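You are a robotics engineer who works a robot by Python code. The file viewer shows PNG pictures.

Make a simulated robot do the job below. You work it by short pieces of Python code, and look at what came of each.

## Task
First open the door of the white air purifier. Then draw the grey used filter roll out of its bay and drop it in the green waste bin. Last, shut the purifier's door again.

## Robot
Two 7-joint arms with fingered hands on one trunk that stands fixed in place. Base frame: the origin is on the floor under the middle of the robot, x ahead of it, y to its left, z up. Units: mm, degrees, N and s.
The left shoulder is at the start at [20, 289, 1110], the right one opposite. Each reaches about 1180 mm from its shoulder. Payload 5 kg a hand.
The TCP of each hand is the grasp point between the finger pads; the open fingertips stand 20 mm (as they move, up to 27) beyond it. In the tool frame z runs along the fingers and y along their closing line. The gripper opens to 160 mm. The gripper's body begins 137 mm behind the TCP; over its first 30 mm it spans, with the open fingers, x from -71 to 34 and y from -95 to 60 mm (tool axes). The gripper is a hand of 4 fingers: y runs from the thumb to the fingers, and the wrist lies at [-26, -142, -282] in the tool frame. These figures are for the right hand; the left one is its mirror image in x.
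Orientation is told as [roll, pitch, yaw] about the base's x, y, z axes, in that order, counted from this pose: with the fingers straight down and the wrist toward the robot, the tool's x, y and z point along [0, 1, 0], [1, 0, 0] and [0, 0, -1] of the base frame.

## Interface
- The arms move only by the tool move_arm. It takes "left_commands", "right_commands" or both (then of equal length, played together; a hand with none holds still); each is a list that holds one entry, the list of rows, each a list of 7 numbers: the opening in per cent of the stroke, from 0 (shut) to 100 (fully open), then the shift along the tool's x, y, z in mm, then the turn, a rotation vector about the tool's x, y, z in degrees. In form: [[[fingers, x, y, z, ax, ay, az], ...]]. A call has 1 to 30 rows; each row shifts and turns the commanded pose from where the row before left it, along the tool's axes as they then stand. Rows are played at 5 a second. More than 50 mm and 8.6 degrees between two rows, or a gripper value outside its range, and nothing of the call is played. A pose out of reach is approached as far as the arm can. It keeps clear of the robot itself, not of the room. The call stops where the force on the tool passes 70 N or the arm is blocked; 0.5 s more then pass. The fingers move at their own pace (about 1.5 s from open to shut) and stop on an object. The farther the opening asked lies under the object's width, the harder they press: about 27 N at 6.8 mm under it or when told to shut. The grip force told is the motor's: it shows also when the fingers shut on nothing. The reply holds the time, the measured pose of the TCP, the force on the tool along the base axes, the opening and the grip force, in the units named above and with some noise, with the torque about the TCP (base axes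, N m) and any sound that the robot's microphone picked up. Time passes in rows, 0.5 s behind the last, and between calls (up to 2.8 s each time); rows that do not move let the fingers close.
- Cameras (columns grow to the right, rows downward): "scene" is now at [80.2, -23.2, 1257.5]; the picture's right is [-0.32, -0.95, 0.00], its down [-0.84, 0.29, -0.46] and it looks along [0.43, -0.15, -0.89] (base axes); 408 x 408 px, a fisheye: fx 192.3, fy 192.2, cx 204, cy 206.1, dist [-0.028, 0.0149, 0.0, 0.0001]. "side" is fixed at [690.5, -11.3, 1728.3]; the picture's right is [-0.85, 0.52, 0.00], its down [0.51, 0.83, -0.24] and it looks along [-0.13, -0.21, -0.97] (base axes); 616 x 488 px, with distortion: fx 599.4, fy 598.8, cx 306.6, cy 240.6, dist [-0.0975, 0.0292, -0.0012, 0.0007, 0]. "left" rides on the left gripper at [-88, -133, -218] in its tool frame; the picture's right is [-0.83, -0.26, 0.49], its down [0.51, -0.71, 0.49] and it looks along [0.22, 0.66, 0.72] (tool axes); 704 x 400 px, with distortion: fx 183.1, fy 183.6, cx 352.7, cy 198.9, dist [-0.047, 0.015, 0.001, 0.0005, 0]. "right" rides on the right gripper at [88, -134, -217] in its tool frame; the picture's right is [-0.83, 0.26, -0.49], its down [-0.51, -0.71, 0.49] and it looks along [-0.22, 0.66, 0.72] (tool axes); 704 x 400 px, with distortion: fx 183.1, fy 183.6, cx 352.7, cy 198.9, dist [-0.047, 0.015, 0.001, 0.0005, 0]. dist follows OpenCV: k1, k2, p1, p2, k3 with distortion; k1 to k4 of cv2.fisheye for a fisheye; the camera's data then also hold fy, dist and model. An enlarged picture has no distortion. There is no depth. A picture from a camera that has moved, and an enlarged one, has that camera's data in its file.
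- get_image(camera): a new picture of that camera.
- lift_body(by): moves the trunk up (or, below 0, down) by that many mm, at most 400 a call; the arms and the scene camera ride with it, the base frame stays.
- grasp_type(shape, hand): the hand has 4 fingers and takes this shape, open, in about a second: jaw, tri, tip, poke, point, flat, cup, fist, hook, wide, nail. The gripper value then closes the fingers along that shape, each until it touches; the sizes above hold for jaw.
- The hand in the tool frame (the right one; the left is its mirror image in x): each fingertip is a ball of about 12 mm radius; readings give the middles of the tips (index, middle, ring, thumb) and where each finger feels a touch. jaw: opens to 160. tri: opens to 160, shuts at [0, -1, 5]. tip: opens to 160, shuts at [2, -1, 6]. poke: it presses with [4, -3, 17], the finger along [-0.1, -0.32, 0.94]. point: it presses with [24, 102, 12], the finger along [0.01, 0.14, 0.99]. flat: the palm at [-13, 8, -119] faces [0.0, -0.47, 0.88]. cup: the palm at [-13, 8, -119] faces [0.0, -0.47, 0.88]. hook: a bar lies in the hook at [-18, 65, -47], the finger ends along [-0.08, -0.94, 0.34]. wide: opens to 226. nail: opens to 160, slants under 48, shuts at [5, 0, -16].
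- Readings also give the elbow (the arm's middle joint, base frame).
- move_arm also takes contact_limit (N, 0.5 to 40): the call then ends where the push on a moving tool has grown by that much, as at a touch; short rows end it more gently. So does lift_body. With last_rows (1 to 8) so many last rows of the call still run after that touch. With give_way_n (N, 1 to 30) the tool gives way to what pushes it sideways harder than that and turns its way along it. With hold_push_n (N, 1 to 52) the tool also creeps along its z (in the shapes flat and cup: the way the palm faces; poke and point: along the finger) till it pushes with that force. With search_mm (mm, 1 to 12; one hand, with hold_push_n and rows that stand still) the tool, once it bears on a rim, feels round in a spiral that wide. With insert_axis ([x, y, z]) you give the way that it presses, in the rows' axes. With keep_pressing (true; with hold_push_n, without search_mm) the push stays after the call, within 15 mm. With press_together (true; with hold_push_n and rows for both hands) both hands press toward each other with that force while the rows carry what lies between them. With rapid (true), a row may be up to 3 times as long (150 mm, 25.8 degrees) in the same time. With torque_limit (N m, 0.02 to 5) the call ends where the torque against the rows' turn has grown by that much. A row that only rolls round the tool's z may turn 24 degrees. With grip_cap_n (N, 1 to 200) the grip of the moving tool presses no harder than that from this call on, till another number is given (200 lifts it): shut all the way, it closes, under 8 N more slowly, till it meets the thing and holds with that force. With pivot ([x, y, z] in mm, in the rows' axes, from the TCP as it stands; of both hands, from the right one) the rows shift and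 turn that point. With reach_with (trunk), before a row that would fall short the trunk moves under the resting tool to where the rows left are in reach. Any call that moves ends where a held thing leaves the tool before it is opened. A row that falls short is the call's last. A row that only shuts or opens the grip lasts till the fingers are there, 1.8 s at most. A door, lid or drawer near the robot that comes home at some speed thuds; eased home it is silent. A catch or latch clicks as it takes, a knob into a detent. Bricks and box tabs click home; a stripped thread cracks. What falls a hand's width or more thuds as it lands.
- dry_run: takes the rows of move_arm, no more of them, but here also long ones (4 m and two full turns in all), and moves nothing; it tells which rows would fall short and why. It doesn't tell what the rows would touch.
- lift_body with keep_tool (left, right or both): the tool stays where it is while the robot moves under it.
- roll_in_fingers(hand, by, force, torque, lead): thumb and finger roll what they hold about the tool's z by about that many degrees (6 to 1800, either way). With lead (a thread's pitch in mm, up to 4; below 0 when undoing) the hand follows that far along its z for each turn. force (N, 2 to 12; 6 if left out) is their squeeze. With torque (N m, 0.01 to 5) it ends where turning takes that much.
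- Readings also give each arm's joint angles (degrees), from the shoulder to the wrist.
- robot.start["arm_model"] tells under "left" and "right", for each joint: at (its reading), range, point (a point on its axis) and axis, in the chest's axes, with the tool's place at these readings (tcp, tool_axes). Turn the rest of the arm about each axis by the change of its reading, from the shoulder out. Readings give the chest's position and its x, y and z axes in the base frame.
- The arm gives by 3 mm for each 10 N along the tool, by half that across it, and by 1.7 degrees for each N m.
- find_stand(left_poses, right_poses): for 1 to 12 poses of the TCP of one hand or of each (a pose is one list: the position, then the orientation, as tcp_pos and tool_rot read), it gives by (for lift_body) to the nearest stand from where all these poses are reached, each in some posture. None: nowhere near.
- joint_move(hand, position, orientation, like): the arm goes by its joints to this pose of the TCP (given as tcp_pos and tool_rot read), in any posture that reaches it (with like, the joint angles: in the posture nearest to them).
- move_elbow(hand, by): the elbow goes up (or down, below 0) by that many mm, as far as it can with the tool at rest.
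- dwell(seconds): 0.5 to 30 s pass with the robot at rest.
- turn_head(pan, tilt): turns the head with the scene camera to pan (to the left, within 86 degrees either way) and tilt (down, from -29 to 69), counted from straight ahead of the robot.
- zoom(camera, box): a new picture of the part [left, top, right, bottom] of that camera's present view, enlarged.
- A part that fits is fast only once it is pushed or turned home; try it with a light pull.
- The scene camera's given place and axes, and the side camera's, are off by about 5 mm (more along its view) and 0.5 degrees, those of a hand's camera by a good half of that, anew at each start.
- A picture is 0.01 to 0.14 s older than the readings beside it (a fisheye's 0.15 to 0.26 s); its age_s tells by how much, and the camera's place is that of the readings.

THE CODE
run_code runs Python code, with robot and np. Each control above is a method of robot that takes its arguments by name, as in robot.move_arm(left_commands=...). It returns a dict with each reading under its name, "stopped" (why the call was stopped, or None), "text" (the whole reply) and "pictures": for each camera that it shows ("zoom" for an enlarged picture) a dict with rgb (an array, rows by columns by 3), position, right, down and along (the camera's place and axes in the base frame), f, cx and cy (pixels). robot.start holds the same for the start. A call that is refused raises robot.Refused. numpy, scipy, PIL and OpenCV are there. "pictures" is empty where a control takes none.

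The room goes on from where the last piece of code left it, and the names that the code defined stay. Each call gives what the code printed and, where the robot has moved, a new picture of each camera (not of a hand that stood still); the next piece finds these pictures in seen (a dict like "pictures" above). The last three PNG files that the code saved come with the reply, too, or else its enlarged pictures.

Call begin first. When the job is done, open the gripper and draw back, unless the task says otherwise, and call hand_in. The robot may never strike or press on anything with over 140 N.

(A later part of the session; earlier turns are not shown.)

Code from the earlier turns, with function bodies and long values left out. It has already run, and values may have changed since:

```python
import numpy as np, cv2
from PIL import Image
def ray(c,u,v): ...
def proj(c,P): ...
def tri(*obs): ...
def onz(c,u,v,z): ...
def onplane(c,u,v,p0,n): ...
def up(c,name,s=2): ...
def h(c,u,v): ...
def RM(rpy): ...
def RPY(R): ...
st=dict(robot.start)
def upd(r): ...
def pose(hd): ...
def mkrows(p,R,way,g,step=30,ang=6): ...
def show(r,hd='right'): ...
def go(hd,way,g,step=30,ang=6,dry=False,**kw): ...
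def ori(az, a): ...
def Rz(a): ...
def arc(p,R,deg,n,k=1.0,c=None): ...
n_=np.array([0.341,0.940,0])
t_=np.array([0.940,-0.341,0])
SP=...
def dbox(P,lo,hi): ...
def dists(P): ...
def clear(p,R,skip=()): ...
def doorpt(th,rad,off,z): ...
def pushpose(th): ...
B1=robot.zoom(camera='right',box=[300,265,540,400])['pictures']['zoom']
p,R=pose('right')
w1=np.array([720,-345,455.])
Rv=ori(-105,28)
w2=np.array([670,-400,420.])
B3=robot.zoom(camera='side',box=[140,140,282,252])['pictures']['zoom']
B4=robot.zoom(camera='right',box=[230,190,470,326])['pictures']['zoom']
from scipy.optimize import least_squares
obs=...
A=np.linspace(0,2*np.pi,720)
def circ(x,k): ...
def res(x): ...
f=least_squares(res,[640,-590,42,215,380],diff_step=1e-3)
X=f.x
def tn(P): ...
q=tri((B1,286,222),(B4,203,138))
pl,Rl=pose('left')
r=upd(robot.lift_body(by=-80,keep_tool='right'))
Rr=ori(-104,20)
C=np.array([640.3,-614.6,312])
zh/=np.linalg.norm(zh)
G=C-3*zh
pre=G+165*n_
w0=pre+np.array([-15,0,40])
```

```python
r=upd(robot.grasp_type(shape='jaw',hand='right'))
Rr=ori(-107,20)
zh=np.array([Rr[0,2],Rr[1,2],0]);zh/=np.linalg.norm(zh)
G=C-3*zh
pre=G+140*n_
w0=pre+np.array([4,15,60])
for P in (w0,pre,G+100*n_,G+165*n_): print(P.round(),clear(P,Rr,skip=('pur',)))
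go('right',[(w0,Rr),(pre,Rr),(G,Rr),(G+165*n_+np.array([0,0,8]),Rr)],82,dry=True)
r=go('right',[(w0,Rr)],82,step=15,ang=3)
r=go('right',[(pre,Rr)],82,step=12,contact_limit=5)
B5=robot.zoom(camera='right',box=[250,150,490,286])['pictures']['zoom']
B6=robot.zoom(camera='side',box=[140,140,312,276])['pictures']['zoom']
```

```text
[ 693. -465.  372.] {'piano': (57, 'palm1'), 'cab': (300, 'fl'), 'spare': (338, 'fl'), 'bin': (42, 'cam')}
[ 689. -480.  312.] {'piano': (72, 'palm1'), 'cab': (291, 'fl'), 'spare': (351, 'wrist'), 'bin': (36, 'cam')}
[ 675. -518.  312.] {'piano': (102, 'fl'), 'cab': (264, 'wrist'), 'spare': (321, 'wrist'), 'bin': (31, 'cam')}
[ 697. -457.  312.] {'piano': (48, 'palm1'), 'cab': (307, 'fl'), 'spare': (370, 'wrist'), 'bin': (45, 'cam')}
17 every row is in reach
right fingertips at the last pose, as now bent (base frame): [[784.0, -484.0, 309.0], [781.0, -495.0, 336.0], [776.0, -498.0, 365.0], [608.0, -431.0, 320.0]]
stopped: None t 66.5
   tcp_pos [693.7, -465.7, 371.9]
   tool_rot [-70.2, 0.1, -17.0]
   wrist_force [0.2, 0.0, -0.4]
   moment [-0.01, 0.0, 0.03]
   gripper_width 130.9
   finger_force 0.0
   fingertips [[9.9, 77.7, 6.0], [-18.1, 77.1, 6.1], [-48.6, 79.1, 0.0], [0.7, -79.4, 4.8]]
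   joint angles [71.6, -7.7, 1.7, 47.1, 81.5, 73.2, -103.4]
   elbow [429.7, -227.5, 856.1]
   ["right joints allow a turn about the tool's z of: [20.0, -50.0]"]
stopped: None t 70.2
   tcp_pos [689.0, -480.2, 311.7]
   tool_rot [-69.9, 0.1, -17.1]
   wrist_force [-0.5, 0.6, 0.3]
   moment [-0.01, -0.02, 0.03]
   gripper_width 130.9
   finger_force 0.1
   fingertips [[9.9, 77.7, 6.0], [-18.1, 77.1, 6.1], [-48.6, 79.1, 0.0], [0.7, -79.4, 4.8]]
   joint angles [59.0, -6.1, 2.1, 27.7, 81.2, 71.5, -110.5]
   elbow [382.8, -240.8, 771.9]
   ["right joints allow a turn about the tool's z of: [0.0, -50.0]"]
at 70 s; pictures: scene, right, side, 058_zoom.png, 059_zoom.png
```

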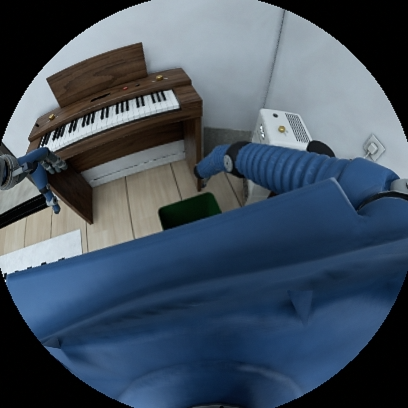

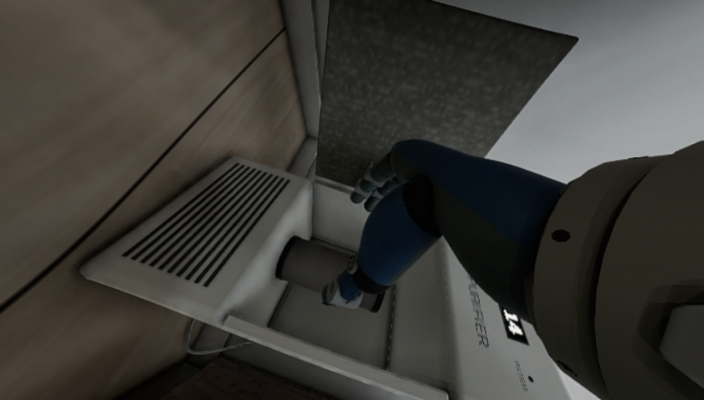

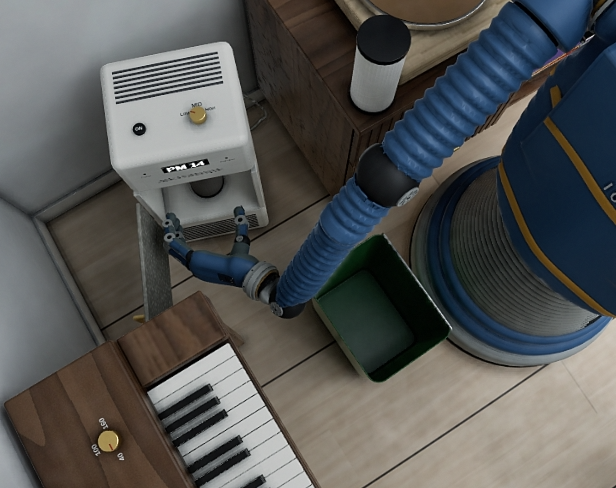

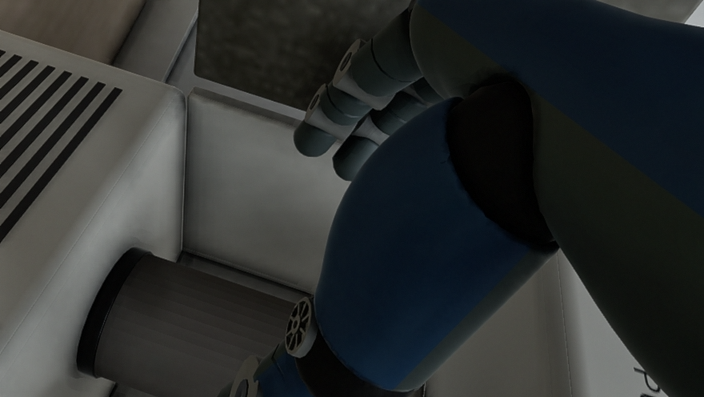

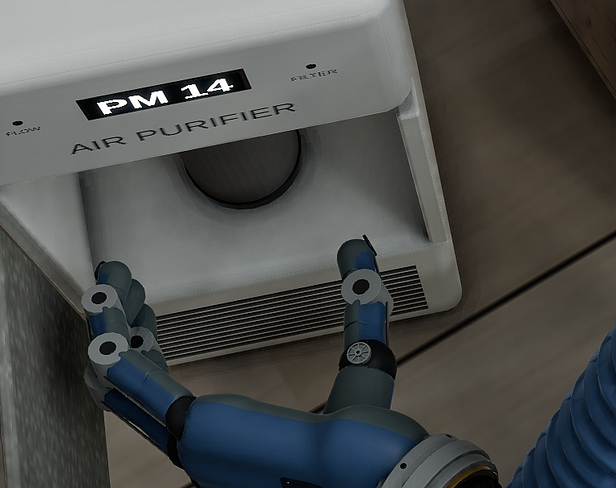

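```python
obs.append((B5,0,[(133,248),(110,275),(90,312),(78,350),(82,371)]))
f=least_squares(res,X,diff_step=1e-3);print(f.x.round(1),np.round(f.fun,1))
print('spare',onz(seen['side'],383,38,800),onz(seen['side'],372,93,600))
r=go('right',[(G+60*n_,Rr)],80,step=10,contact_limit=4)
B7=robot.zoom(camera='side',box=[140,140,312,276])['pictures']['zoom']
```

```text
[ 640.3 -614.2   45.1  196.8  396.1] [0.3 1.5 1.5 1.3 0.3 1.1 3.2 0.5 0.3 0.7 1.1 1.4 0.6 0.1 0.9 1.8 0.4 2.
 0.6 0.4 0.2 4.  1.6 0.7 0.4 0.7 5.8 2.2 1.  4.3 1.7 1.5 0.3 0.5 1.1]
spare [ 263.3 -451.4  800. ] [ 263.4 -448.7  600. ]
stopped: None t 74.7
   tcp_pos [661.0, -551.8, 313.0]
   tool_rot [-70.0, -0.4, -17.2]
   wrist_force [0.9, 0.3, -0.6]
   moment [0.0, 0.0, -0.01]
   gripper_width 129.0
   finger_force 0.1
   fingertips [[9.6, 76.2, 6.7], [-18.1, 77.1, 6.1], [-48.2, 76.9, 0.3], [0.8, -77.5, 5.3]]
   joint angles [64.6, -1.7, -0.2, 42.4, 77.1, 68.6, -99.6]
   elbow [406.8, -275.1, 809.7]
   ["right joints allow a turn about the tool's z of: [10.0, -50.0]"]
at 75 s; pictures: scene, right, side, 062_zoom.png
```

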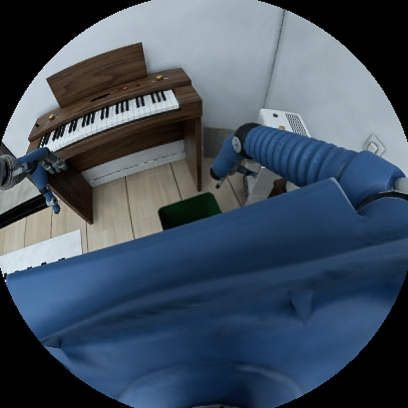

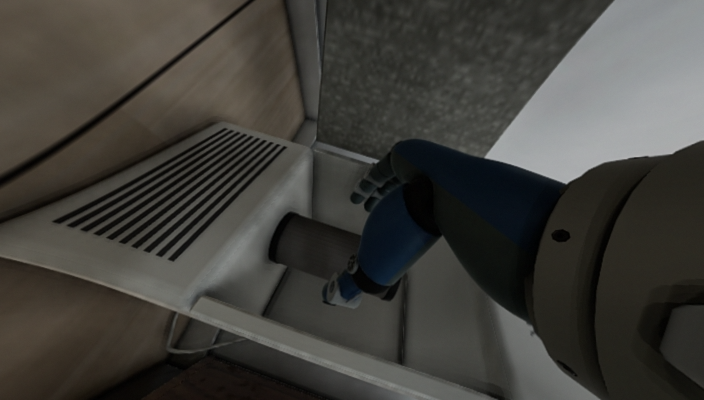

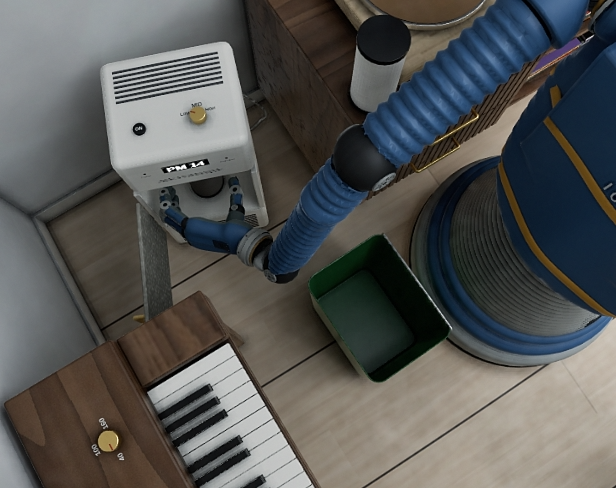

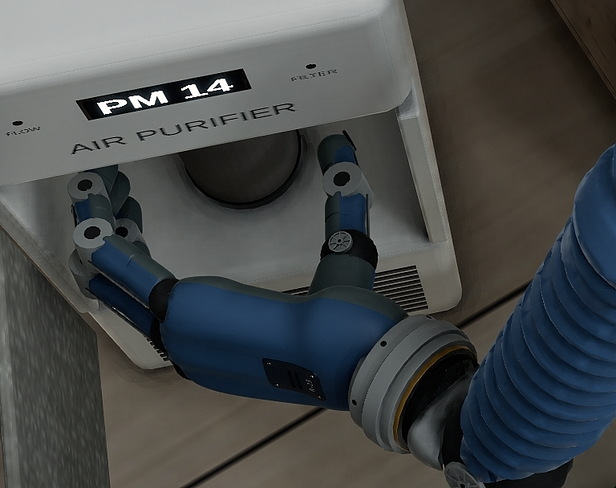

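```python
r=go('right',[(G,Rr)],80,step=10,contact_limit=4)
if not r['stopped']:
    rows=[[g,0,0,0,0,0,0] for g in (72,65,60,56,52,48,40,30,30,30)]
    r=upd(robot.move_arm(right_commands=[rows],grip_cap_n=20));show(r)
B8=robot.zoom(camera='right',box=[230,150,510,310])['pictures']['zoom']
```

```text
stopped: None t 78.0
   tcp_pos [639.7, -615.0, 311.8]
   tool_rot [-69.9, 0.3, -16.6]
   wrist_force [-1.2, -0.5, -0.1]
   moment [-0.02, -0.04, 0.04]
   gripper_width 129.0
   finger_force 0.0
   fingertips [[9.6, 76.2, 6.7], [-18.1, 77.1, 6.1], [-48.2, 76.9, 0.3], [0.8, -77.5, 5.3]]
   joint angles [66.6, 1.4, -4.0, 48.9, 74.7, 64.4, -93.9]
   elbow [418.2, -303.1, 821.7]
   ["right joints allow a turn about the tool's z of: [20.0, -50.0]"]
stopped: None t 81.7
   tcp_pos [639.6, -615.2, 311.8]
   tool_rot [-70.0, 0.3, -16.6]
   wrist_force [0.3, -1.1, 0.1]
   moment [0.02, 0.06, 0.04]
   gripper_width 81.9
   finger_force 19.9
   fingertips [[10.9, 56.3, 6.0], [-18.4, 55.5, 5.8], [-47.5, 53.4, 1.2], [-0.1, -52.6, 5.3]]
   joint angles [66.6, 1.4, -4.0, 48.9, 74.7, 64.4, -94.0]
   elbow [418.2, -303.1, 821.7]
   ["right joints allow a turn about the tool's z of: [20.0, -50.0]", 'right_touch: [[11.1, 46.9, 4.6], [-19.2, 44.9, 5.0], [-46.9, 43.4, -4.4], [-0.3, -40.9, 3.7]]']
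at 82 s; pictures: scene, right, side, 066_zoom.png
```

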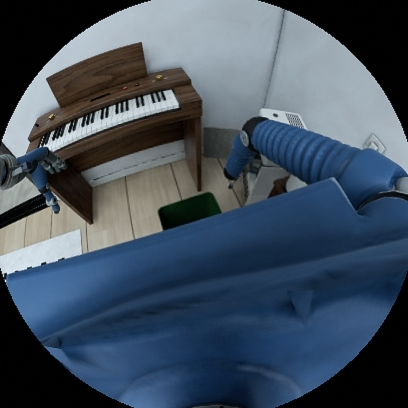

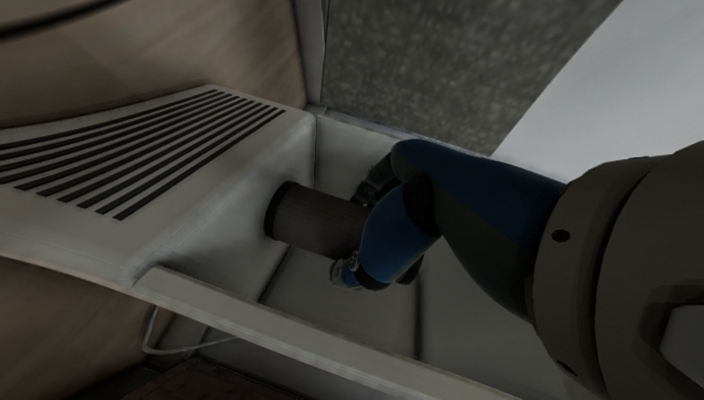

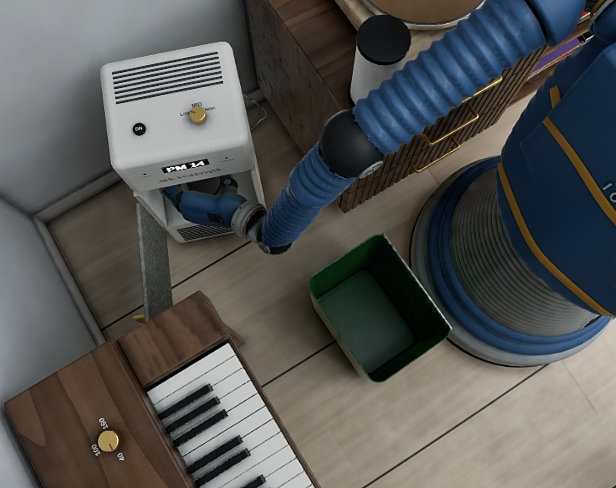

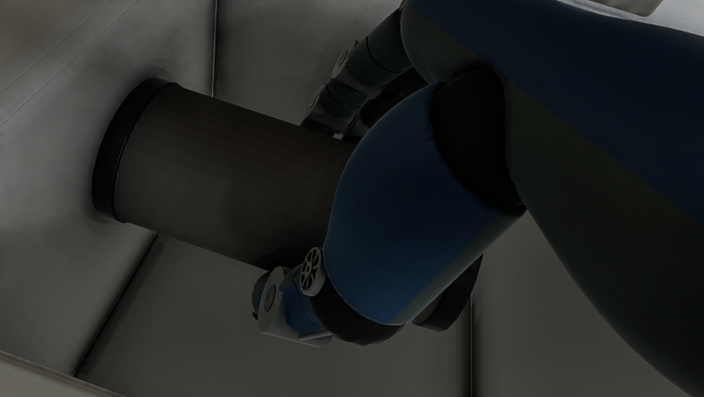

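```python
p,R=pose('right')
r=go('right',[(p+np.array([0,0,8]),R)],30,step=3,contact_limit=10)
if not r['stopped']:
    r=go('right',[(p+np.array([0,0,10])+90*n_,R),(p+np.array([0,0,18])+175*n_,R)],30,step=12,contact_limit=6)
B9=robot.zoom(camera='right',box=[230,150,510,310])['pictures']['zoom']
```

```text
stopped: None t 83.0
   tcp_pos [641.4, -613.8, 318.8]
   tool_rot [-69.9, 0.3, -16.6]
   wrist_force [0.3, 0.0, -2.2]
   moment [-0.01, 0.0, 0.0]
   gripper_width 81.8
   finger_force 20.0
   fingertips [[10.9, 56.3, 6.0], [-18.4, 55.5, 5.8], [-47.5, 53.4, 1.2], [0.9, -52.6, 5.0]]
   joint angles [68.2, 1.2, -4.1, 51.2, 74.4, 64.6, -93.0]
   elbow [423.0, -303.5, 828.5]
   ["right joints allow a turn about the tool's z of: [20.0, -50.0]", 'right_touch: [[11.9, 48.0, 5.3], [-18.8, 45.5, 4.2], [-46.5, 43.3, -3.7], [1.2, -40.7, 3.6]]']
stopped: None t 90.4
   tcp_pos [699.5, -450.2, 330.6]
   tool_rot [-70.0, 0.3, -16.7]
   wrist_force [-0.2, -0.1, -1.9]
   moment [0.01, -0.04, -0.02]
   gripper_width 82.1
   finger_force 20.1
   fingertips [[10.9, 56.3, 6.0], [-18.4, 55.5, 5.8], [-48.1, 53.3, -0.2], [-0.4, -51.5, 5.1]]
   joint angles [61.9, -7.8, 3.3, 30.5, 81.1, 73.3, -110.9]
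   elbow [394.5, -226.5, 789.0]
   ["right joints allow a turn about the tool's z of: [0.0, -50.0]", 'right_touch: [[11.4, 46.8, 4.4], [-18.9, 45.0, 4.0], [-46.2, 44.1, -5.1], [0.3, -41.4, 2.7]]']
at 90 s; pictures: scene, right, side, 070_zoom.png
```

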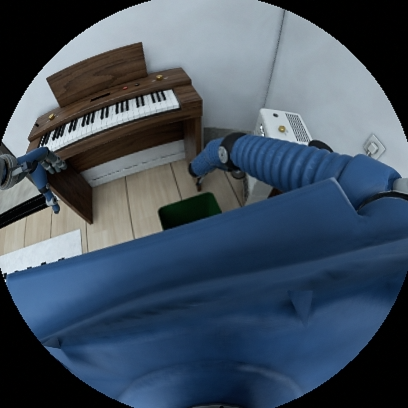

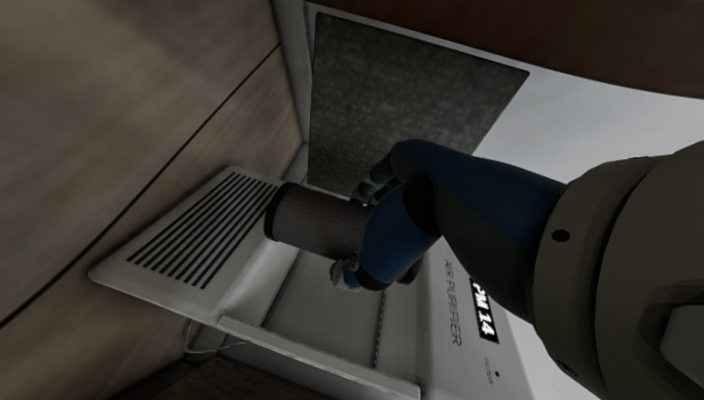

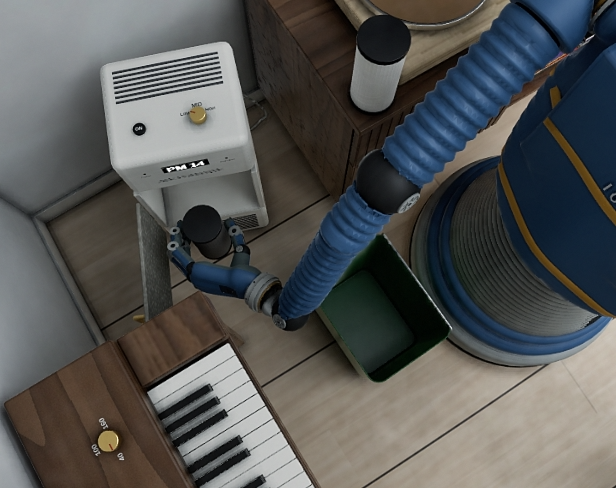

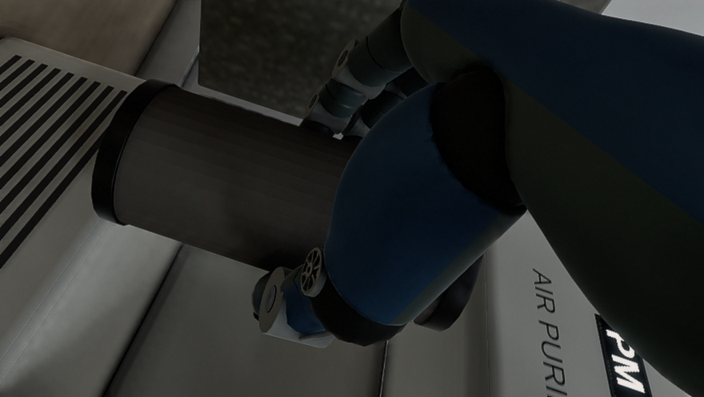

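```python
s=seen['side']
cs=[onz(s,*uv,342) for uv in [(306,280),(385,233),(453,331),(375,385)]];print(cs,np.mean(cs,0))
p,R=pose('right')
# roll in the tool frame
ax=R.T@np.array([0,0,1.]);cen=R.T@np.array([-1,-3,296-312.])
def rollinfo(P,Rm):
    c=P+Rm@cen;a=Rm@ax;rad=45*np.sqrt(1-a**2)
    lo=np.minimum(c+100*a,c-100*a)-rad;hi=np.maximum(c+100*a,c-100*a)+rad
    return lo.round(),hi.round()
way=[(np.array([685,-435,450.]),R),(np.array([610,-370,515.]),ori(-98,30)),(np.array([490,-200,520.]),ori(-90,50)),(np.array([452,-90,510.]),ori(-90,60))]
low=(np.array([452,-90,325.]),ori(-90,60))
for P,Rm in way+[low]: print(P,clear(P,Rm),rollinfo(P,Rm))
go('right',way+[low],30,step=50,ang=8,dry=True)
```

```text
[array([ 562.1, -223.8,  342. ]), array([ 341.3, -222.4,  342. ]), array([334.9,  56.7, 342. ]), array([555.2,  64.1, 342. ])] [448.375 -81.35  342.   ]
[ 685. -435.  450.] {'pur': (106, 'th2'), 'piano': (41, 'palm1'), 'cab': (299, 'th'), 'spare': (323, 'fl'), 'bin': (85, 'cam')} (array([ 639., -483.,  334.]), array([ 729., -393.,  534.]))
[ 610. -370.  515.] {'pur': (132, 'th2'), 'piano': (70, 'palm2'), 'cab': (225, 'th2'), 'spare': (242, 'th2'), 'bin': (175, 'cam')} (array([ 562., -432.,  392.]), array([ 658., -309.,  605.]))
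[ 490. -200.  520.] {'pur': (252, 'k2'), 'piano': (185, 'k2'), 'cab': (218, 'th2'), 'spare': (253, 'th2'), 'bin': (195, 'k1')} (array([ 444., -284.,  395.]), array([ 536., -106.,  614.]))
[452. -90. 510.] {'pur': (348, 'k2'), 'piano': (224, 'k2'), 'cab': (303, 'th2'), 'spare': (337, 'palm2'), 'bin': (191, 'th2')} (array([ 406., -181.,  390.]), array([498.,  17., 601.]))
[452. -90. 325.] {'pur': (348, 'k2'), 'piano': (267, 'k2'), 'cab': (303, 'th2'), 'spare': (360, 'palm1'), 'bin': (6, 'th2')} (array([ 406., -181.,  205.]), array([498.,  17., 416.]))
18 every row is in reach
right fingertips at the last pose, as now bent (base frame): [[508.0, -84.0, 314.0], [507.0, -110.0, 329.0], [505.0, -132.0, 349.0], [400.0, -93.0, 320.0]]
at 90 s; pictures: scene, side
```

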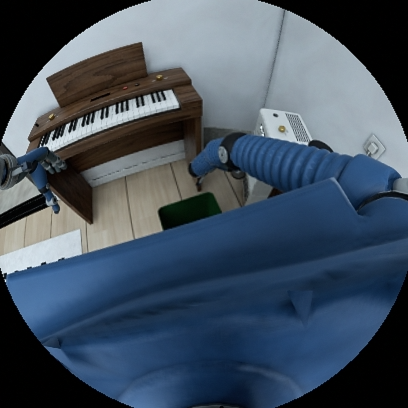

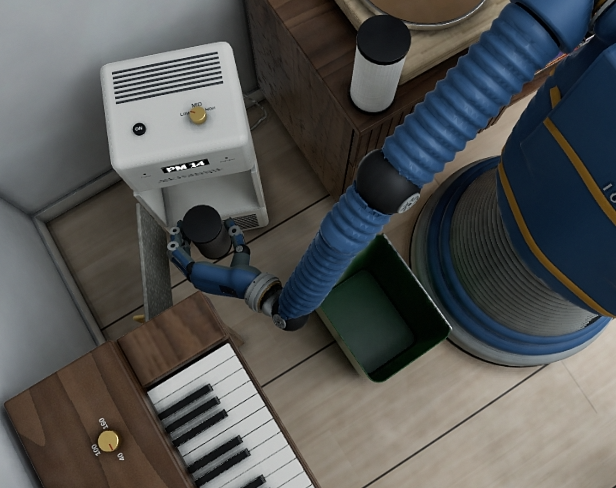

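```python
way=[(np.array([680,-435,450.]),R),(np.array([605,-370,515.]),ori(-98,30)),(np.array([490,-200,520.]),ori(-90,48)),(np.array([449,-92,500.]),ori(-90,56))]
r=go('right',way,30,step=20,ang=3)
```

```text
stopped: None t 96.9
   tcp_pos [448.8, -92.2, 499.8]
   tool_rot [-34.3, -0.1, 0.0]
   wrist_force [0.4, -0.9, -2.1]
   moment [-0.01, 0.02, 0.02]
   gripper_width 81.5
   finger_force 20.2
   fingertips [[10.4, 55.8, 5.8], [-18.4, 55.5, 5.8], [-48.8, 51.7, 0.3], [-0.4, -51.5, 5.1]]
   joint angles [99.2, -12.0, 40.9, 116.0, 63.8, 89.1, -55.6]
   elbow [450.2, -172.7, 1071.5]
   ["right joints allow a turn about the tool's z of: [280.0, -80.0]", 'right_touch: [[10.7, 47.3, 5.4], [-19.0, 45.4, 3.8], [-46.7, 43.9, -4.0], [-0.5, -41.1, 3.7]]']
at 97 s; pictures: scene, right, side
```

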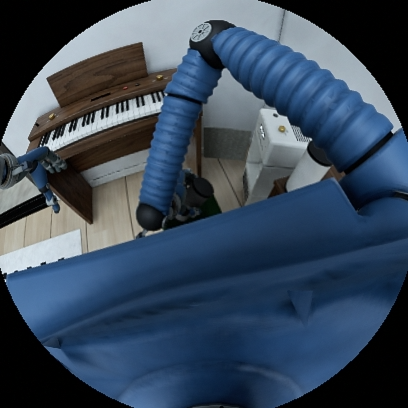

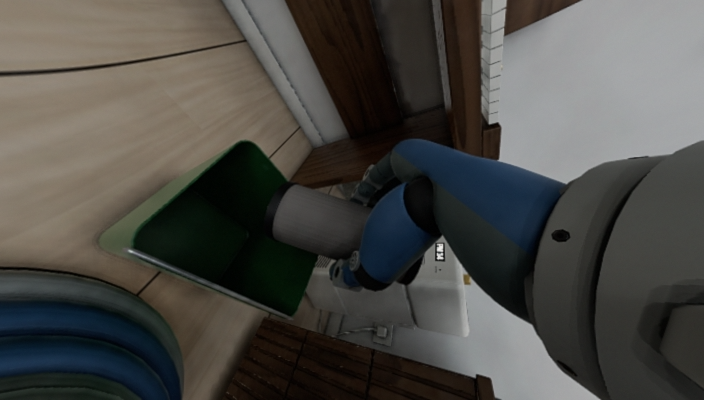

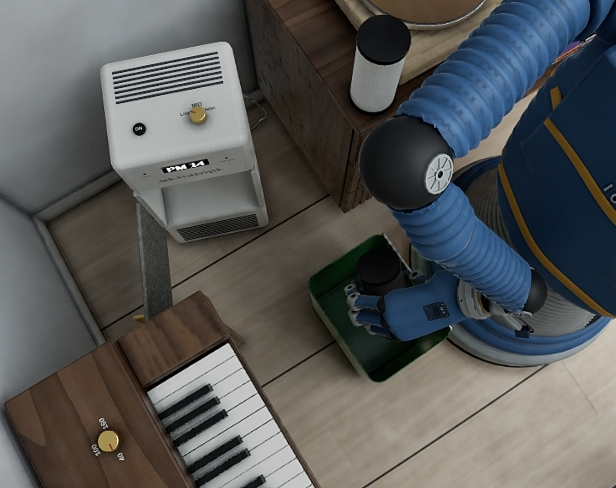

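```python
Rb=ori(-90,60)
r=go('right',[(np.array([449,-92,400.]),Rb),(np.array([449,-92,290.]),Rb)],30,step=12,contact_limit=3)
B10=robot.zoom(camera='side',box=[290,220,480,400])['pictures']['zoom']
```

```text
stopped: None t 105.8
   tcp_pos [448.8, -93.3, 289.3]
   tool_rot [-29.8, -0.1, 0.0]
   wrist_force [1.0, 0.6, -1.3]
   moment [-0.02, -0.02, -0.01]
   gripper_width 81.5
   finger_force 20.2
   fingertips [[10.4, 55.8, 5.8], [-18.4, 55.5, 5.8], [-47.7, 51.4, -0.4], [-0.4, -51.5, 5.1]]
   joint angles [75.4, -12.3, 29.5, 94.2, 47.4, 82.5, -53.5]
   elbow [434.0, -176.0, 890.2]
   ["right joints allow a turn about the tool's z of: [90.0, -190.0]", 'right_touch: [[11.4, 47.2, 4.7], [-18.7, 44.0, 3.7], [-45.1, 44.8, -5.4], [-0.3, -41.0, 3.5]]']
at 106 s; pictures: scene, right, side, 077_zoom.png
```

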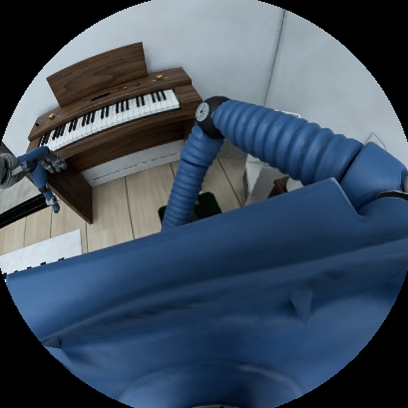

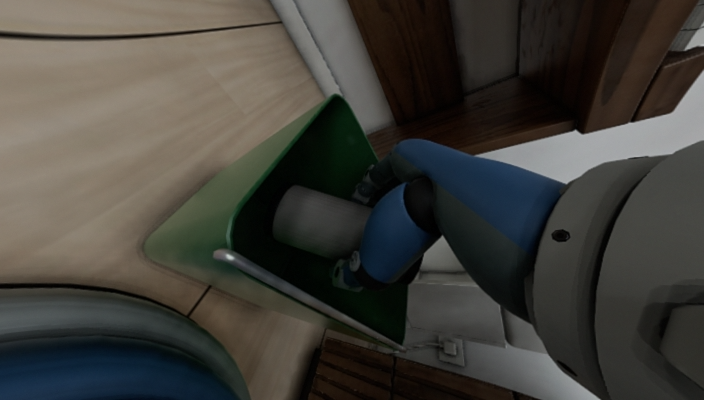

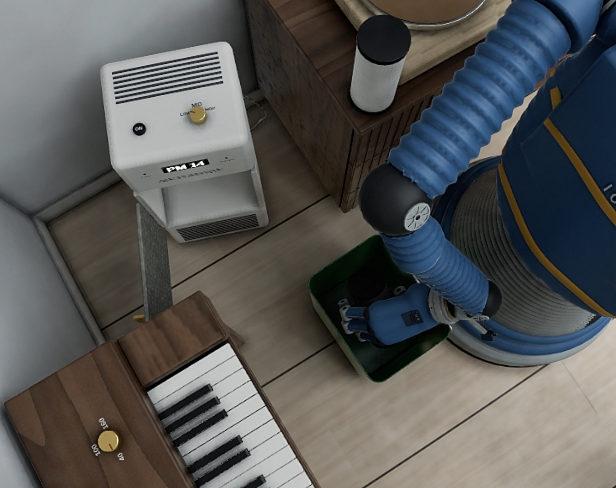

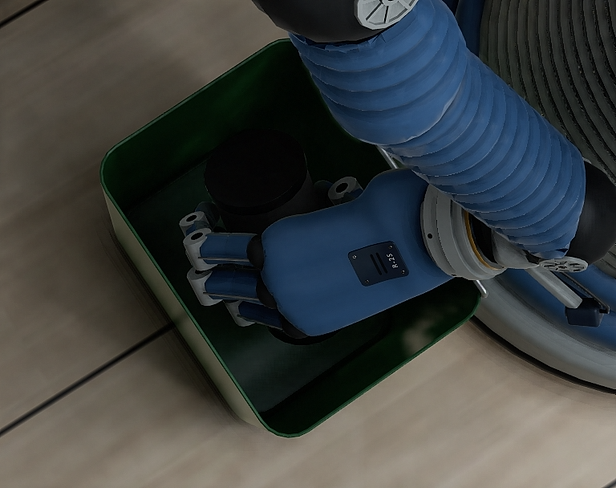

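```python
r=upd(robot.move_arm(right_commands=[[[67,0,0,0,0,0,0]]*5]));show(r)
p,R=pose('right')
r=go('right',[(p+np.array([0,0,120]),R)],67,step=15,contact_limit=4)
if not r['stopped']:
    r=go('right',[(np.array([520,-230,540.]),RM([-20,0,0])),(np.array([620,-330,560.]),RM([-10,0,0]))],30,step=25,ang=4)
B11=robot.zoom(camera='side',box=[290,220,480,400])['pictures']['zoom']
```

```text
stopped: None t 107.7
   tcp_pos [449.4, -91.5, 289.5]
   tool_rot [-29.7, -0.1, 0.1]
   wrist_force [-0.7, 0.0, -0.6]
   moment [0.0, 0.01, 0.0]
   gripper_width 107.4
   finger_force 0.1
   fingertips [[11.3, 66.1, 7.1], [-20.1, 66.1, 5.9], [-47.8, 66.5, 0.2], [0.2, -68.1, 4.9]]
   joint angles [75.5, -12.3, 29.6, 94.4, 47.3, 82.5, -53.3]
   elbow [434.0, -176.0, 890.2]
   ["right joints allow a turn about the tool's z of: [90.0, -190.0]", 'heard: thud']
stopped: None t 113.3
   tcp_pos [451.0, -93.0, 410.8]
   tool_rot [-29.6, -0.2, 0.1]
   wrist_force [0.5, -0.4, 0.3]
   moment [0.0, 0.02, 0.0]
   gripper_width 107.4
   finger_force 0.0
   fingertips [[11.3, 66.1, 7.1], [-20.1, 66.1, 5.9], [-47.8, 66.5, 0.2], [0.2, -68.1, 4.9]]
   joint angles [88.1, -9.1, 36.8, 109.7, 52.3, 87.6, -53.4]
   elbow [455.7, -198.6, 986.0]
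   ["right joints allow a turn about the tool's z of: [260.0, -90.0]"]
stopped: None t 116.8
   tcp_pos [617.6, -328.6, 559.8]
   tool_rot [-9.7, 0.4, 0.0]
   wrist_force [-0.1, 0.2, -0.4]
   moment [-0.06, -0.01, -0.03]
   gripper_width 47.1
   finger_force 0.0
   fingertips [[9.1, 35.9, 5.5], [-19.8, 36.2, 5.8], [-48.1, 36.9, 0.5], [0.2, -37.7, 4.5]]
   joint angles [118.6, 33.5, 22.5, 120.6, 32.7, 48.1, -67.1]
   elbow [372.7, -523.5, 1182.8]
   ["right joints allow a turn about the tool's z of: [300.0, -220.0]"]
at 117 s; pictures: scene, right, side, 082_zoom.png
```

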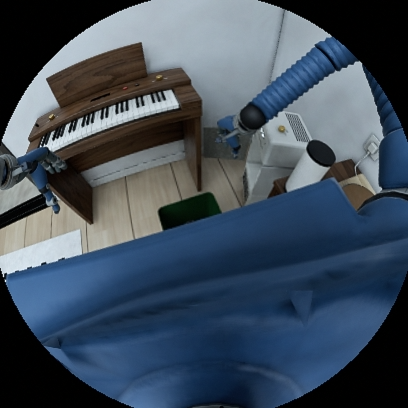

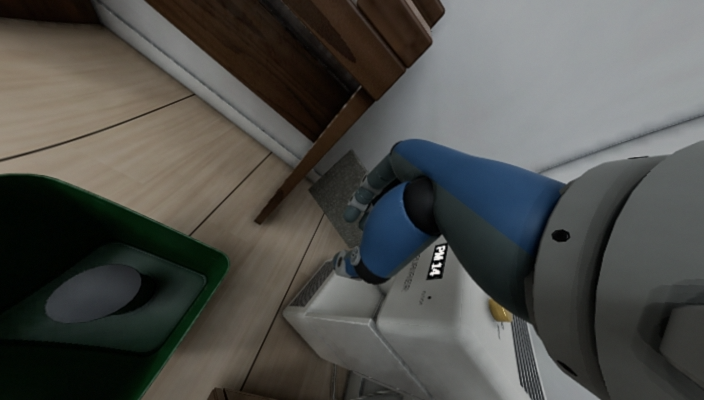

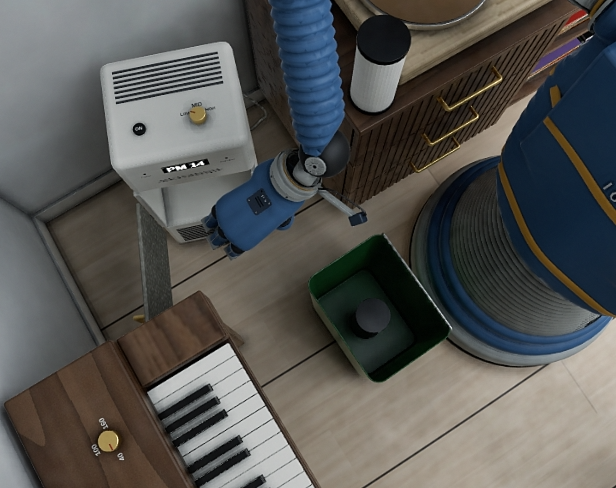

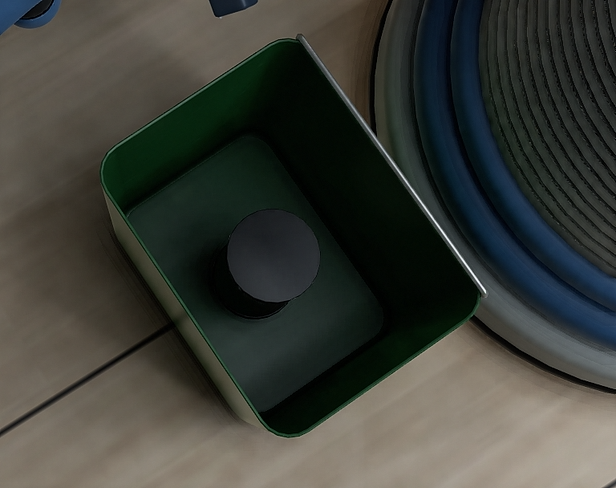

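```python
s=seen['side'];rr=seen['right']
Zs=robot.zoom(camera='side',box=[70,180,260,340])['pictures']['zoom']
print(onz(s,146,320,467),onz(s,136,196,467),onz(rr,353,150,467),tri((s,146,320),(rr,353,150)))
def hookpose(th,gap=0,z=436):
    f=np.clip((87-th)/57,0,1)
    R=RM([-30*f**1.2,-14+4*f,3+17*f])
    # put the foremost finger pad 'gap' mm off the outer face
    a=np.radians(160-th);m=np.array([np.sin(a),-np.cos(a),0])
    tips=np.array([[10,46,6],[-19,46,6],[-48,46,0]])@R.T
    off=12+gap-np.min(tips@m)
    P=doorpt(th,200,off,z)
    thumb=off+(R@np.array([0,-47,4]))@m+12
    return P,R,thumb,(P+tips)[:,2]
for th in (87,80,70,60,50,40,30):
    P,Rm,tb,zz=hookpose(th);print(th,P.round(),round(tb),zz.round(),clear(P,Rm))
P,Rm,_,_=hookpose(87,14);print(clear(P+np.array([0,0,75]),Rm))
go('right',[(P+np.array([-100,0,80]),Rm),(P+np.array([0,0,75]),Rm),(P,Rm)]+[hookpose(th)[:2] for th in (80,70,60,50,40,30)],42,step=45,dry=True)
```

```text
[ 908.1 -307.5  467. ] [ 798.1 -563.8  467. ] [ 914.4 -298.4  467. ] (array([ 907.2, -301.5,  472.7]), [4.6, 4.6])
87 [ 832. -361.  436.] -58 [441. 441. 447.] {'pur': (45, 'wrist'), 'piano': (85, 'k1'), 'cab': (251, 'wrist'), 'spare': (243, 'wrist'), 'bin': (255, 'th')}
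80 [ 805. -358.  436.] -61 [441. 442. 449.] {'pur': (44, 'wrist'), 'piano': (78, 'k1'), 'cab': (228, 'wrist'), 'spare': (219, 'wrist'), 'bin': (238, 'th')}
70 [ 767. -360.  436.] -65 [439. 443. 452.] {'pur': (42, 'wrist'), 'piano': (72, 'k1'), 'cab': (194, 'wrist'), 'spare': (184, 'wrist'), 'bin': (217, 'th')}
60 [ 734. -369.  436.] -65 [438. 444. 456.] {'pur': (46, 'wrist'), 'piano': (73, 'k1'), 'cab': (162, 'wrist'), 'spare': (152, 'wrist'), 'bin': (203, 'th')}
50 [ 708. -381.  436.] -58 [436. 445. 460.] {'pur': (53, 'fl'), 'piano': (81, 'k1'), 'cab': (135, 'wrist'), 'spare': (125, 'wrist'), 'bin': (197, 'th')}
40 [ 684. -396.  436.] -51 [435. 447. 464.] {'pur': (45, 'fl'), 'piano': (99, 'k1'), 'cab': (107, 'wrist'), 'spare': (98, 'wrist'), 'bin': (195, 'th')}
30 [ 662. -415.  436.] -44 [434. 448. 468.] {'pur': (42, 'fl'), 'piano': (121, 'k1'), 'cab': (78, 'wrist'), 'spare': (71, 'wrist'), 'bin': (194, 'cam')}
{'pur': (82, 'fl'), 'piano': (84, 'cam'), 'cab': (289, 'wrist'), 'spare': (256, 'wrist'), 'bin': (314, 'th2')}
17 every row is in reach
right fingertips at the last pose, as now bent (base frame): [[696.0, -397.0, 432.0], [703.0, -421.0, 447.0], [707.0, -443.0, 466.0], [629.0, -430.0, 425.0]]
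at 117 s; pictures: scene, side, 084_zoom.png
```

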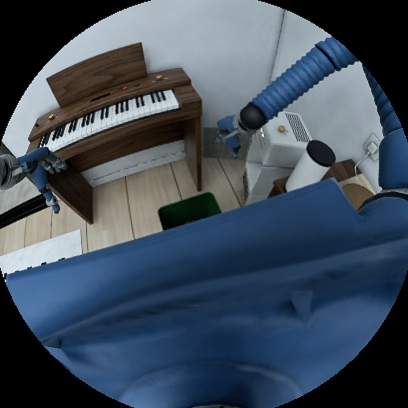

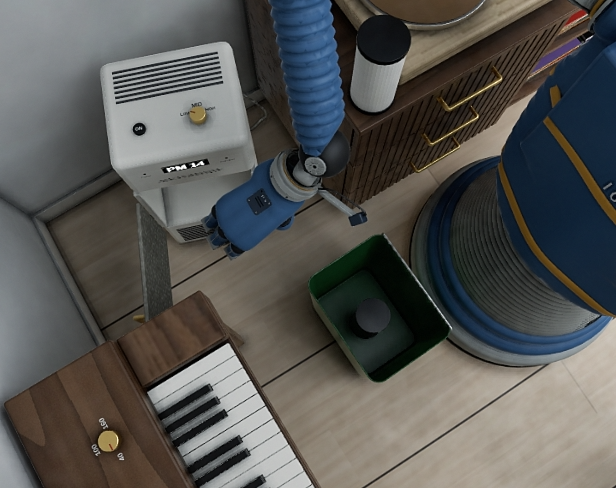

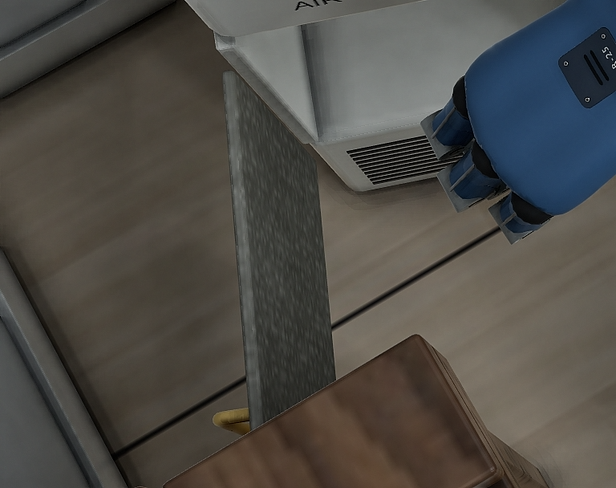

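```python
a1=onz(Zs,222,75,467);a2=onz(Zs,249,430,467);print(a1,a2,160-np.degrees(np.arctan2(*(a2-a1)[1::-1])),doorpt(92.5,250,0,467))
P,Rm,_,_=hookpose(92.5,16,428);print(P,clear(P,Rm),clear(P+np.array([0,0,90]),Rm))
r=go('right',[(P+np.array([-110,5,105]),Rm),(P+np.array([0,0,90]),Rm)],44,step=20,ang=3)
Zs=robot.zoom(camera='side',box=[70,180,260,340])['pictures']['zoom']
Zr=robot.zoom(camera='right',box=[250,140,490,300])['pictures']['zoom']
```

```text
[ 808.2 -546.9  467. ] [ 912.6 -305.4  467. ] 93.37873835087838 [ 895.67085809 -329.03011687  467.        ]
[ 867.95324185 -371.66871432  428.        ] {'pur': (45, 'wrist'), 'piano': (69, 'cam'), 'cab': (284, 'wrist'), 'spare': (279, 'wrist'), 'bin': (266, 'cam')} {'pur': (85, 'fl'), 'piano': (68, 'cam'), 'cab': (312, 'wrist'), 'spare': (279, 'wrist'), 'bin': (337, 'th2')}
stopped: None t 120.2
   tcp_pos [869.5, -371.2, 518.1]
   tool_rot [-0.2, -14.0, 2.9]
   wrist_force [0.2, 0.3, 0.1]
   moment [-0.07, -0.05, 0.01]
   gripper_width 68.1
   finger_force 0.1
   fingertips [[9.7, 47.1, 6.1], [-20.1, 47.5, 7.0], [-48.4, 47.7, 0.1], [0.0, -49.5, 5.6]]
   joint angles [98.9, 35.2, 33.9, 80.4, 9.6, 22.7, -57.9]
   elbow [398.3, -531.1, 1061.7]
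   ["right joints allow a turn about the tool's z of: [120.0, -80.0]"]
at 120 s; pictures: scene, right, side, 088_zoom.png, 089_zoom.png
```

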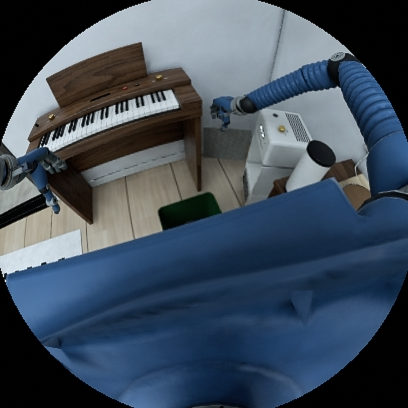

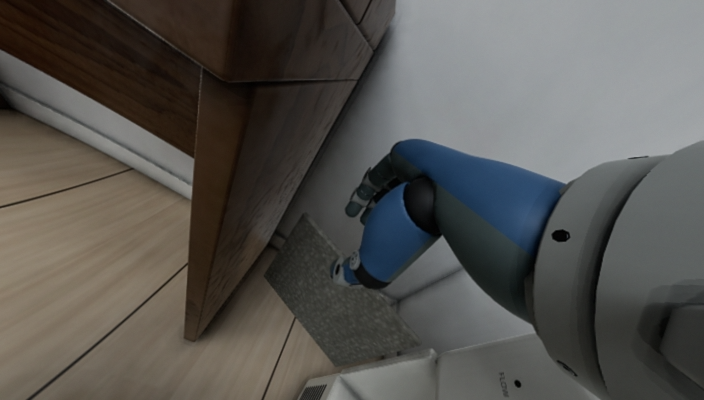

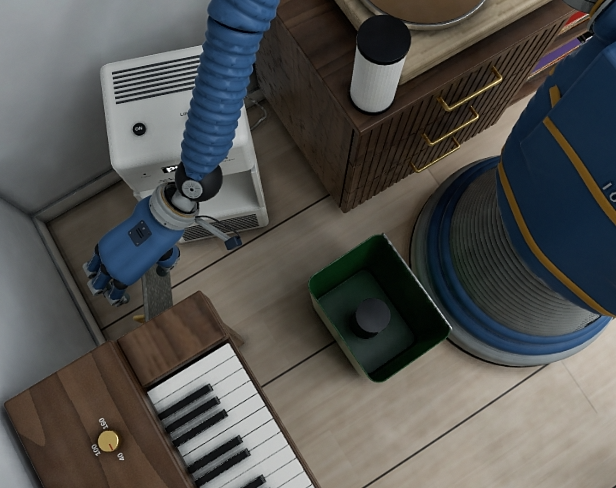

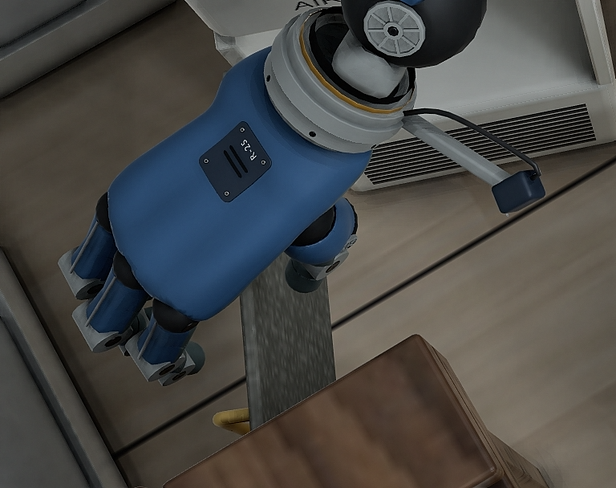

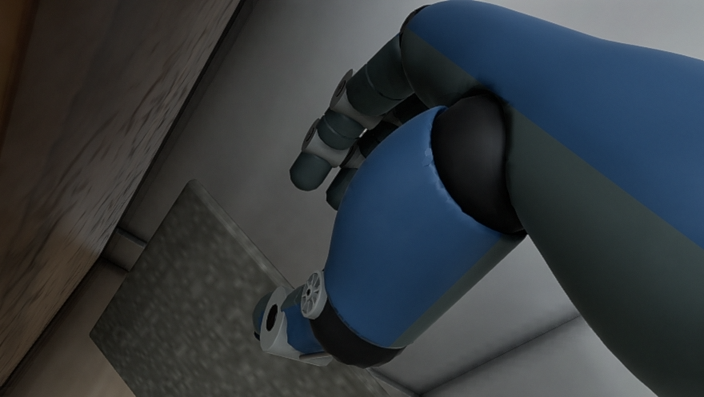

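```python
r=go('right',[(P,Rm)],44,step=12,contact_limit=4)
if not r['stopped']:
    r=go('right',[hookpose(th,0,428)[:2] for th in np.arange(92,59,-2.0)],44,step=12,contact_limit=8)
```

```text
stopped: None t 124.4
   tcp_pos [867.4, -371.7, 428.4]
   tool_rot [-0.2, -14.1, 3.0]
   wrist_force [-0.7, 0.2, 0.6]
   moment [0.0, 0.01, -0.04]
   gripper_width 68.1
   finger_force 0.0
   fingertips [[9.7, 47.1, 6.1], [-20.1, 47.5, 7.0], [-48.4, 47.7, 0.1], [0.0, -49.5, 5.6]]
   joint angles [85.3, 34.4, 42.3, 70.8, 0.7, 22.5, -55.0]
   elbow [399.9, -523.3, 976.5]
   ["right joints allow a turn about the tool's z of: [110.0, -70.0]"]
stopped: None t 130.5
   tcp_pos [733.6, -369.1, 426.8]
   tool_rot [-12.2, -12.3, 11.6]
   wrist_force [0.1, -0.2, 0.7]
   moment [-0.02, 0.04, 0.0]
   gripper_width 68.2
   finger_force 0.0
   fingertips [[10.0, 47.4, 6.2], [-20.1, 47.5, 7.0], [-48.4, 47.7, 0.1], [0.0, -49.5, 5.6]]
   joint angles [92.1, 39.8, 33.7, 96.5, -2.3, 42.7, -63.4]
   elbow [376.6, -560.7, 1014.1]
   ["right joints allow a turn about the tool's z of: [330.0, -200.0]"]
at 131 s; pictures: scene, right, side
```

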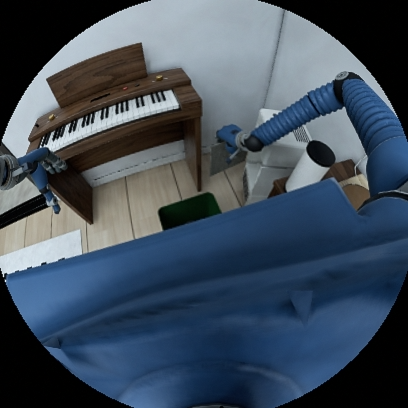

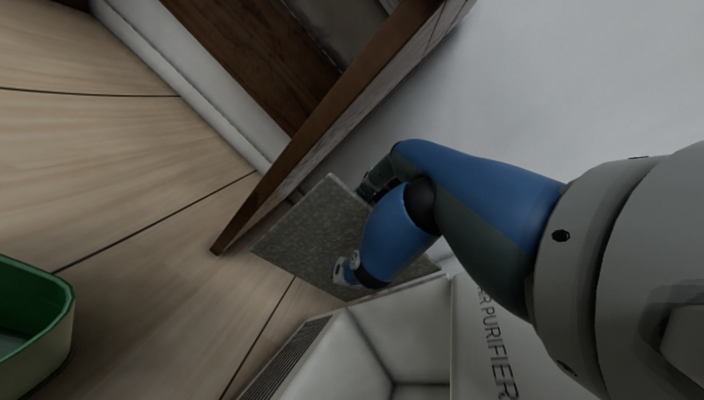

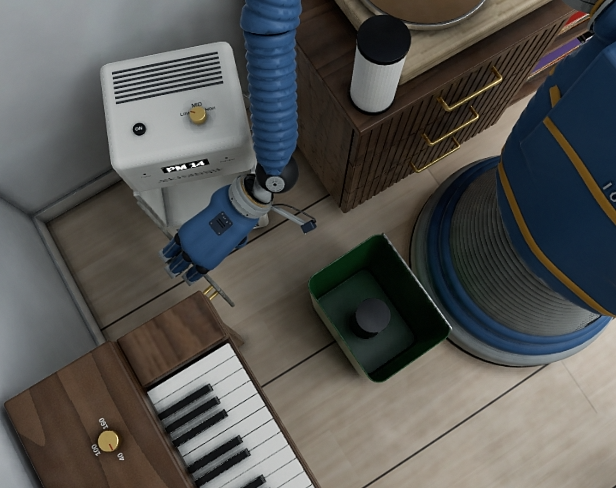

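```python
r=upd(robot.lift_body(by=80,keep_tool='right'));show(r)
r=upd(robot.move_elbow(hand='right',by=60));show(r)
```

```text
stopped: None t 132.4
   tcp_pos [734.1, -370.9, 426.5]
   tool_rot [-12.2, -12.2, 11.5]
   wrist_force [-0.1, -0.1, -0.1]
   moment [-0.04, 0.01, -0.01]
   gripper_width 68.2
   finger_force 0.2
   fingertips [[10.0, 47.4, 6.2], [-20.1, 47.5, 7.0], [-48.4, 47.7, 0.1], [0.0, -49.5, 5.6]]
   joint angles [81.7, 36.5, 36.6, 86.6, -8.1, 41.7, -58.1]
   elbow [386.0, -538.2, 1028.4]
   []
stopped: None t 134.1
   tcp_pos [733.6, -368.0, 425.9]
   tool_rot [-12.1, -12.3, 11.5]
   wrist_force [0.0, 0.0, -1.0]
   moment [-0.02, 0.01, -0.04]
   gripper_width 68.2
   finger_force 0.0
   fingertips [[10.0, 47.4, 6.2], [-20.1, 47.5, 7.0], [-48.4, 47.7, 0.1], [0.0, -49.5, 5.6]]
   joint angles [90.1, 20.7, 12.7, 86.8, -9.5, 44.6, -30.8]
   elbow [441.5, -439.7, 1076.7]
   []
at 134 s; pictures: scene, left, side
```

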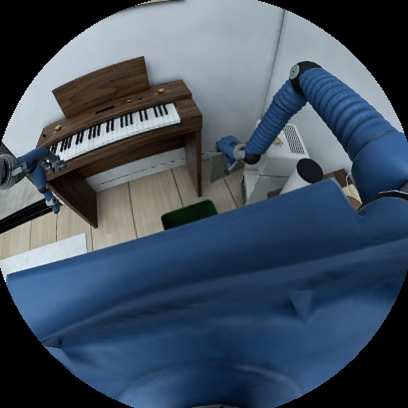

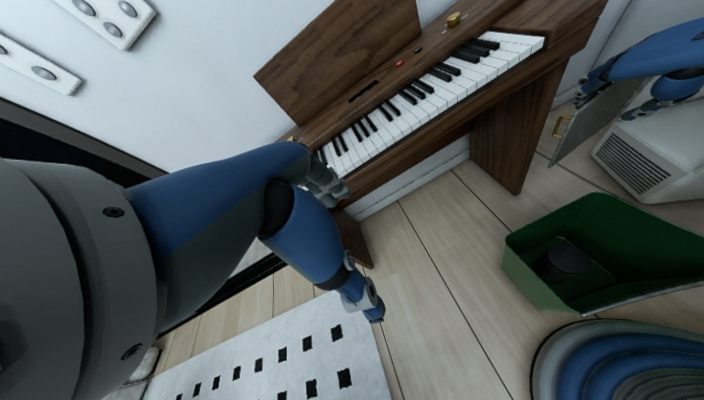

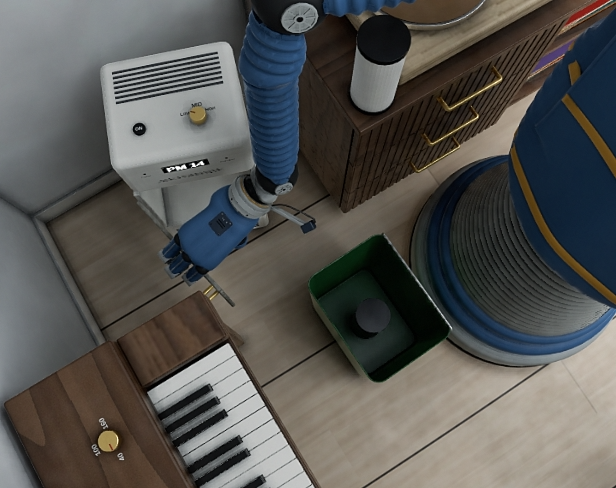

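```python
r=go('right',[hookpose(th,0,426)[:2] for th in np.arange(58,31,-2.0)],44,step=12,contact_limit=8)
Zs=robot.zoom(camera='side',box=[110,150,330,324])['pictures']['zoom']
```

```text
stopped: None t 137.8
   tcp_pos [666.2, -411.3, 426.9]
   tool_rot [-29.1, -10.3, 19.0]
   wrist_force [0.4, 0.5, -0.1]
   moment [0.0, 0.03, 0.03]
   gripper_width 68.2
   finger_force 0.1
   fingertips [[10.0, 47.4, 6.2], [-20.1, 47.5, 7.0], [-48.4, 47.7, 0.1], [0.0, -49.5, 5.6]]
   joint angles [89.9, 14.9, 4.7, 96.6, -2.3, 61.2, -41.7]
   elbow [448.8, -405.9, 1073.6]
   ["right joints allow a turn about the tool's z of: [330.0, -60.0]"]
at 138 s; pictures: scene, right, side, 098_zoom.png
```

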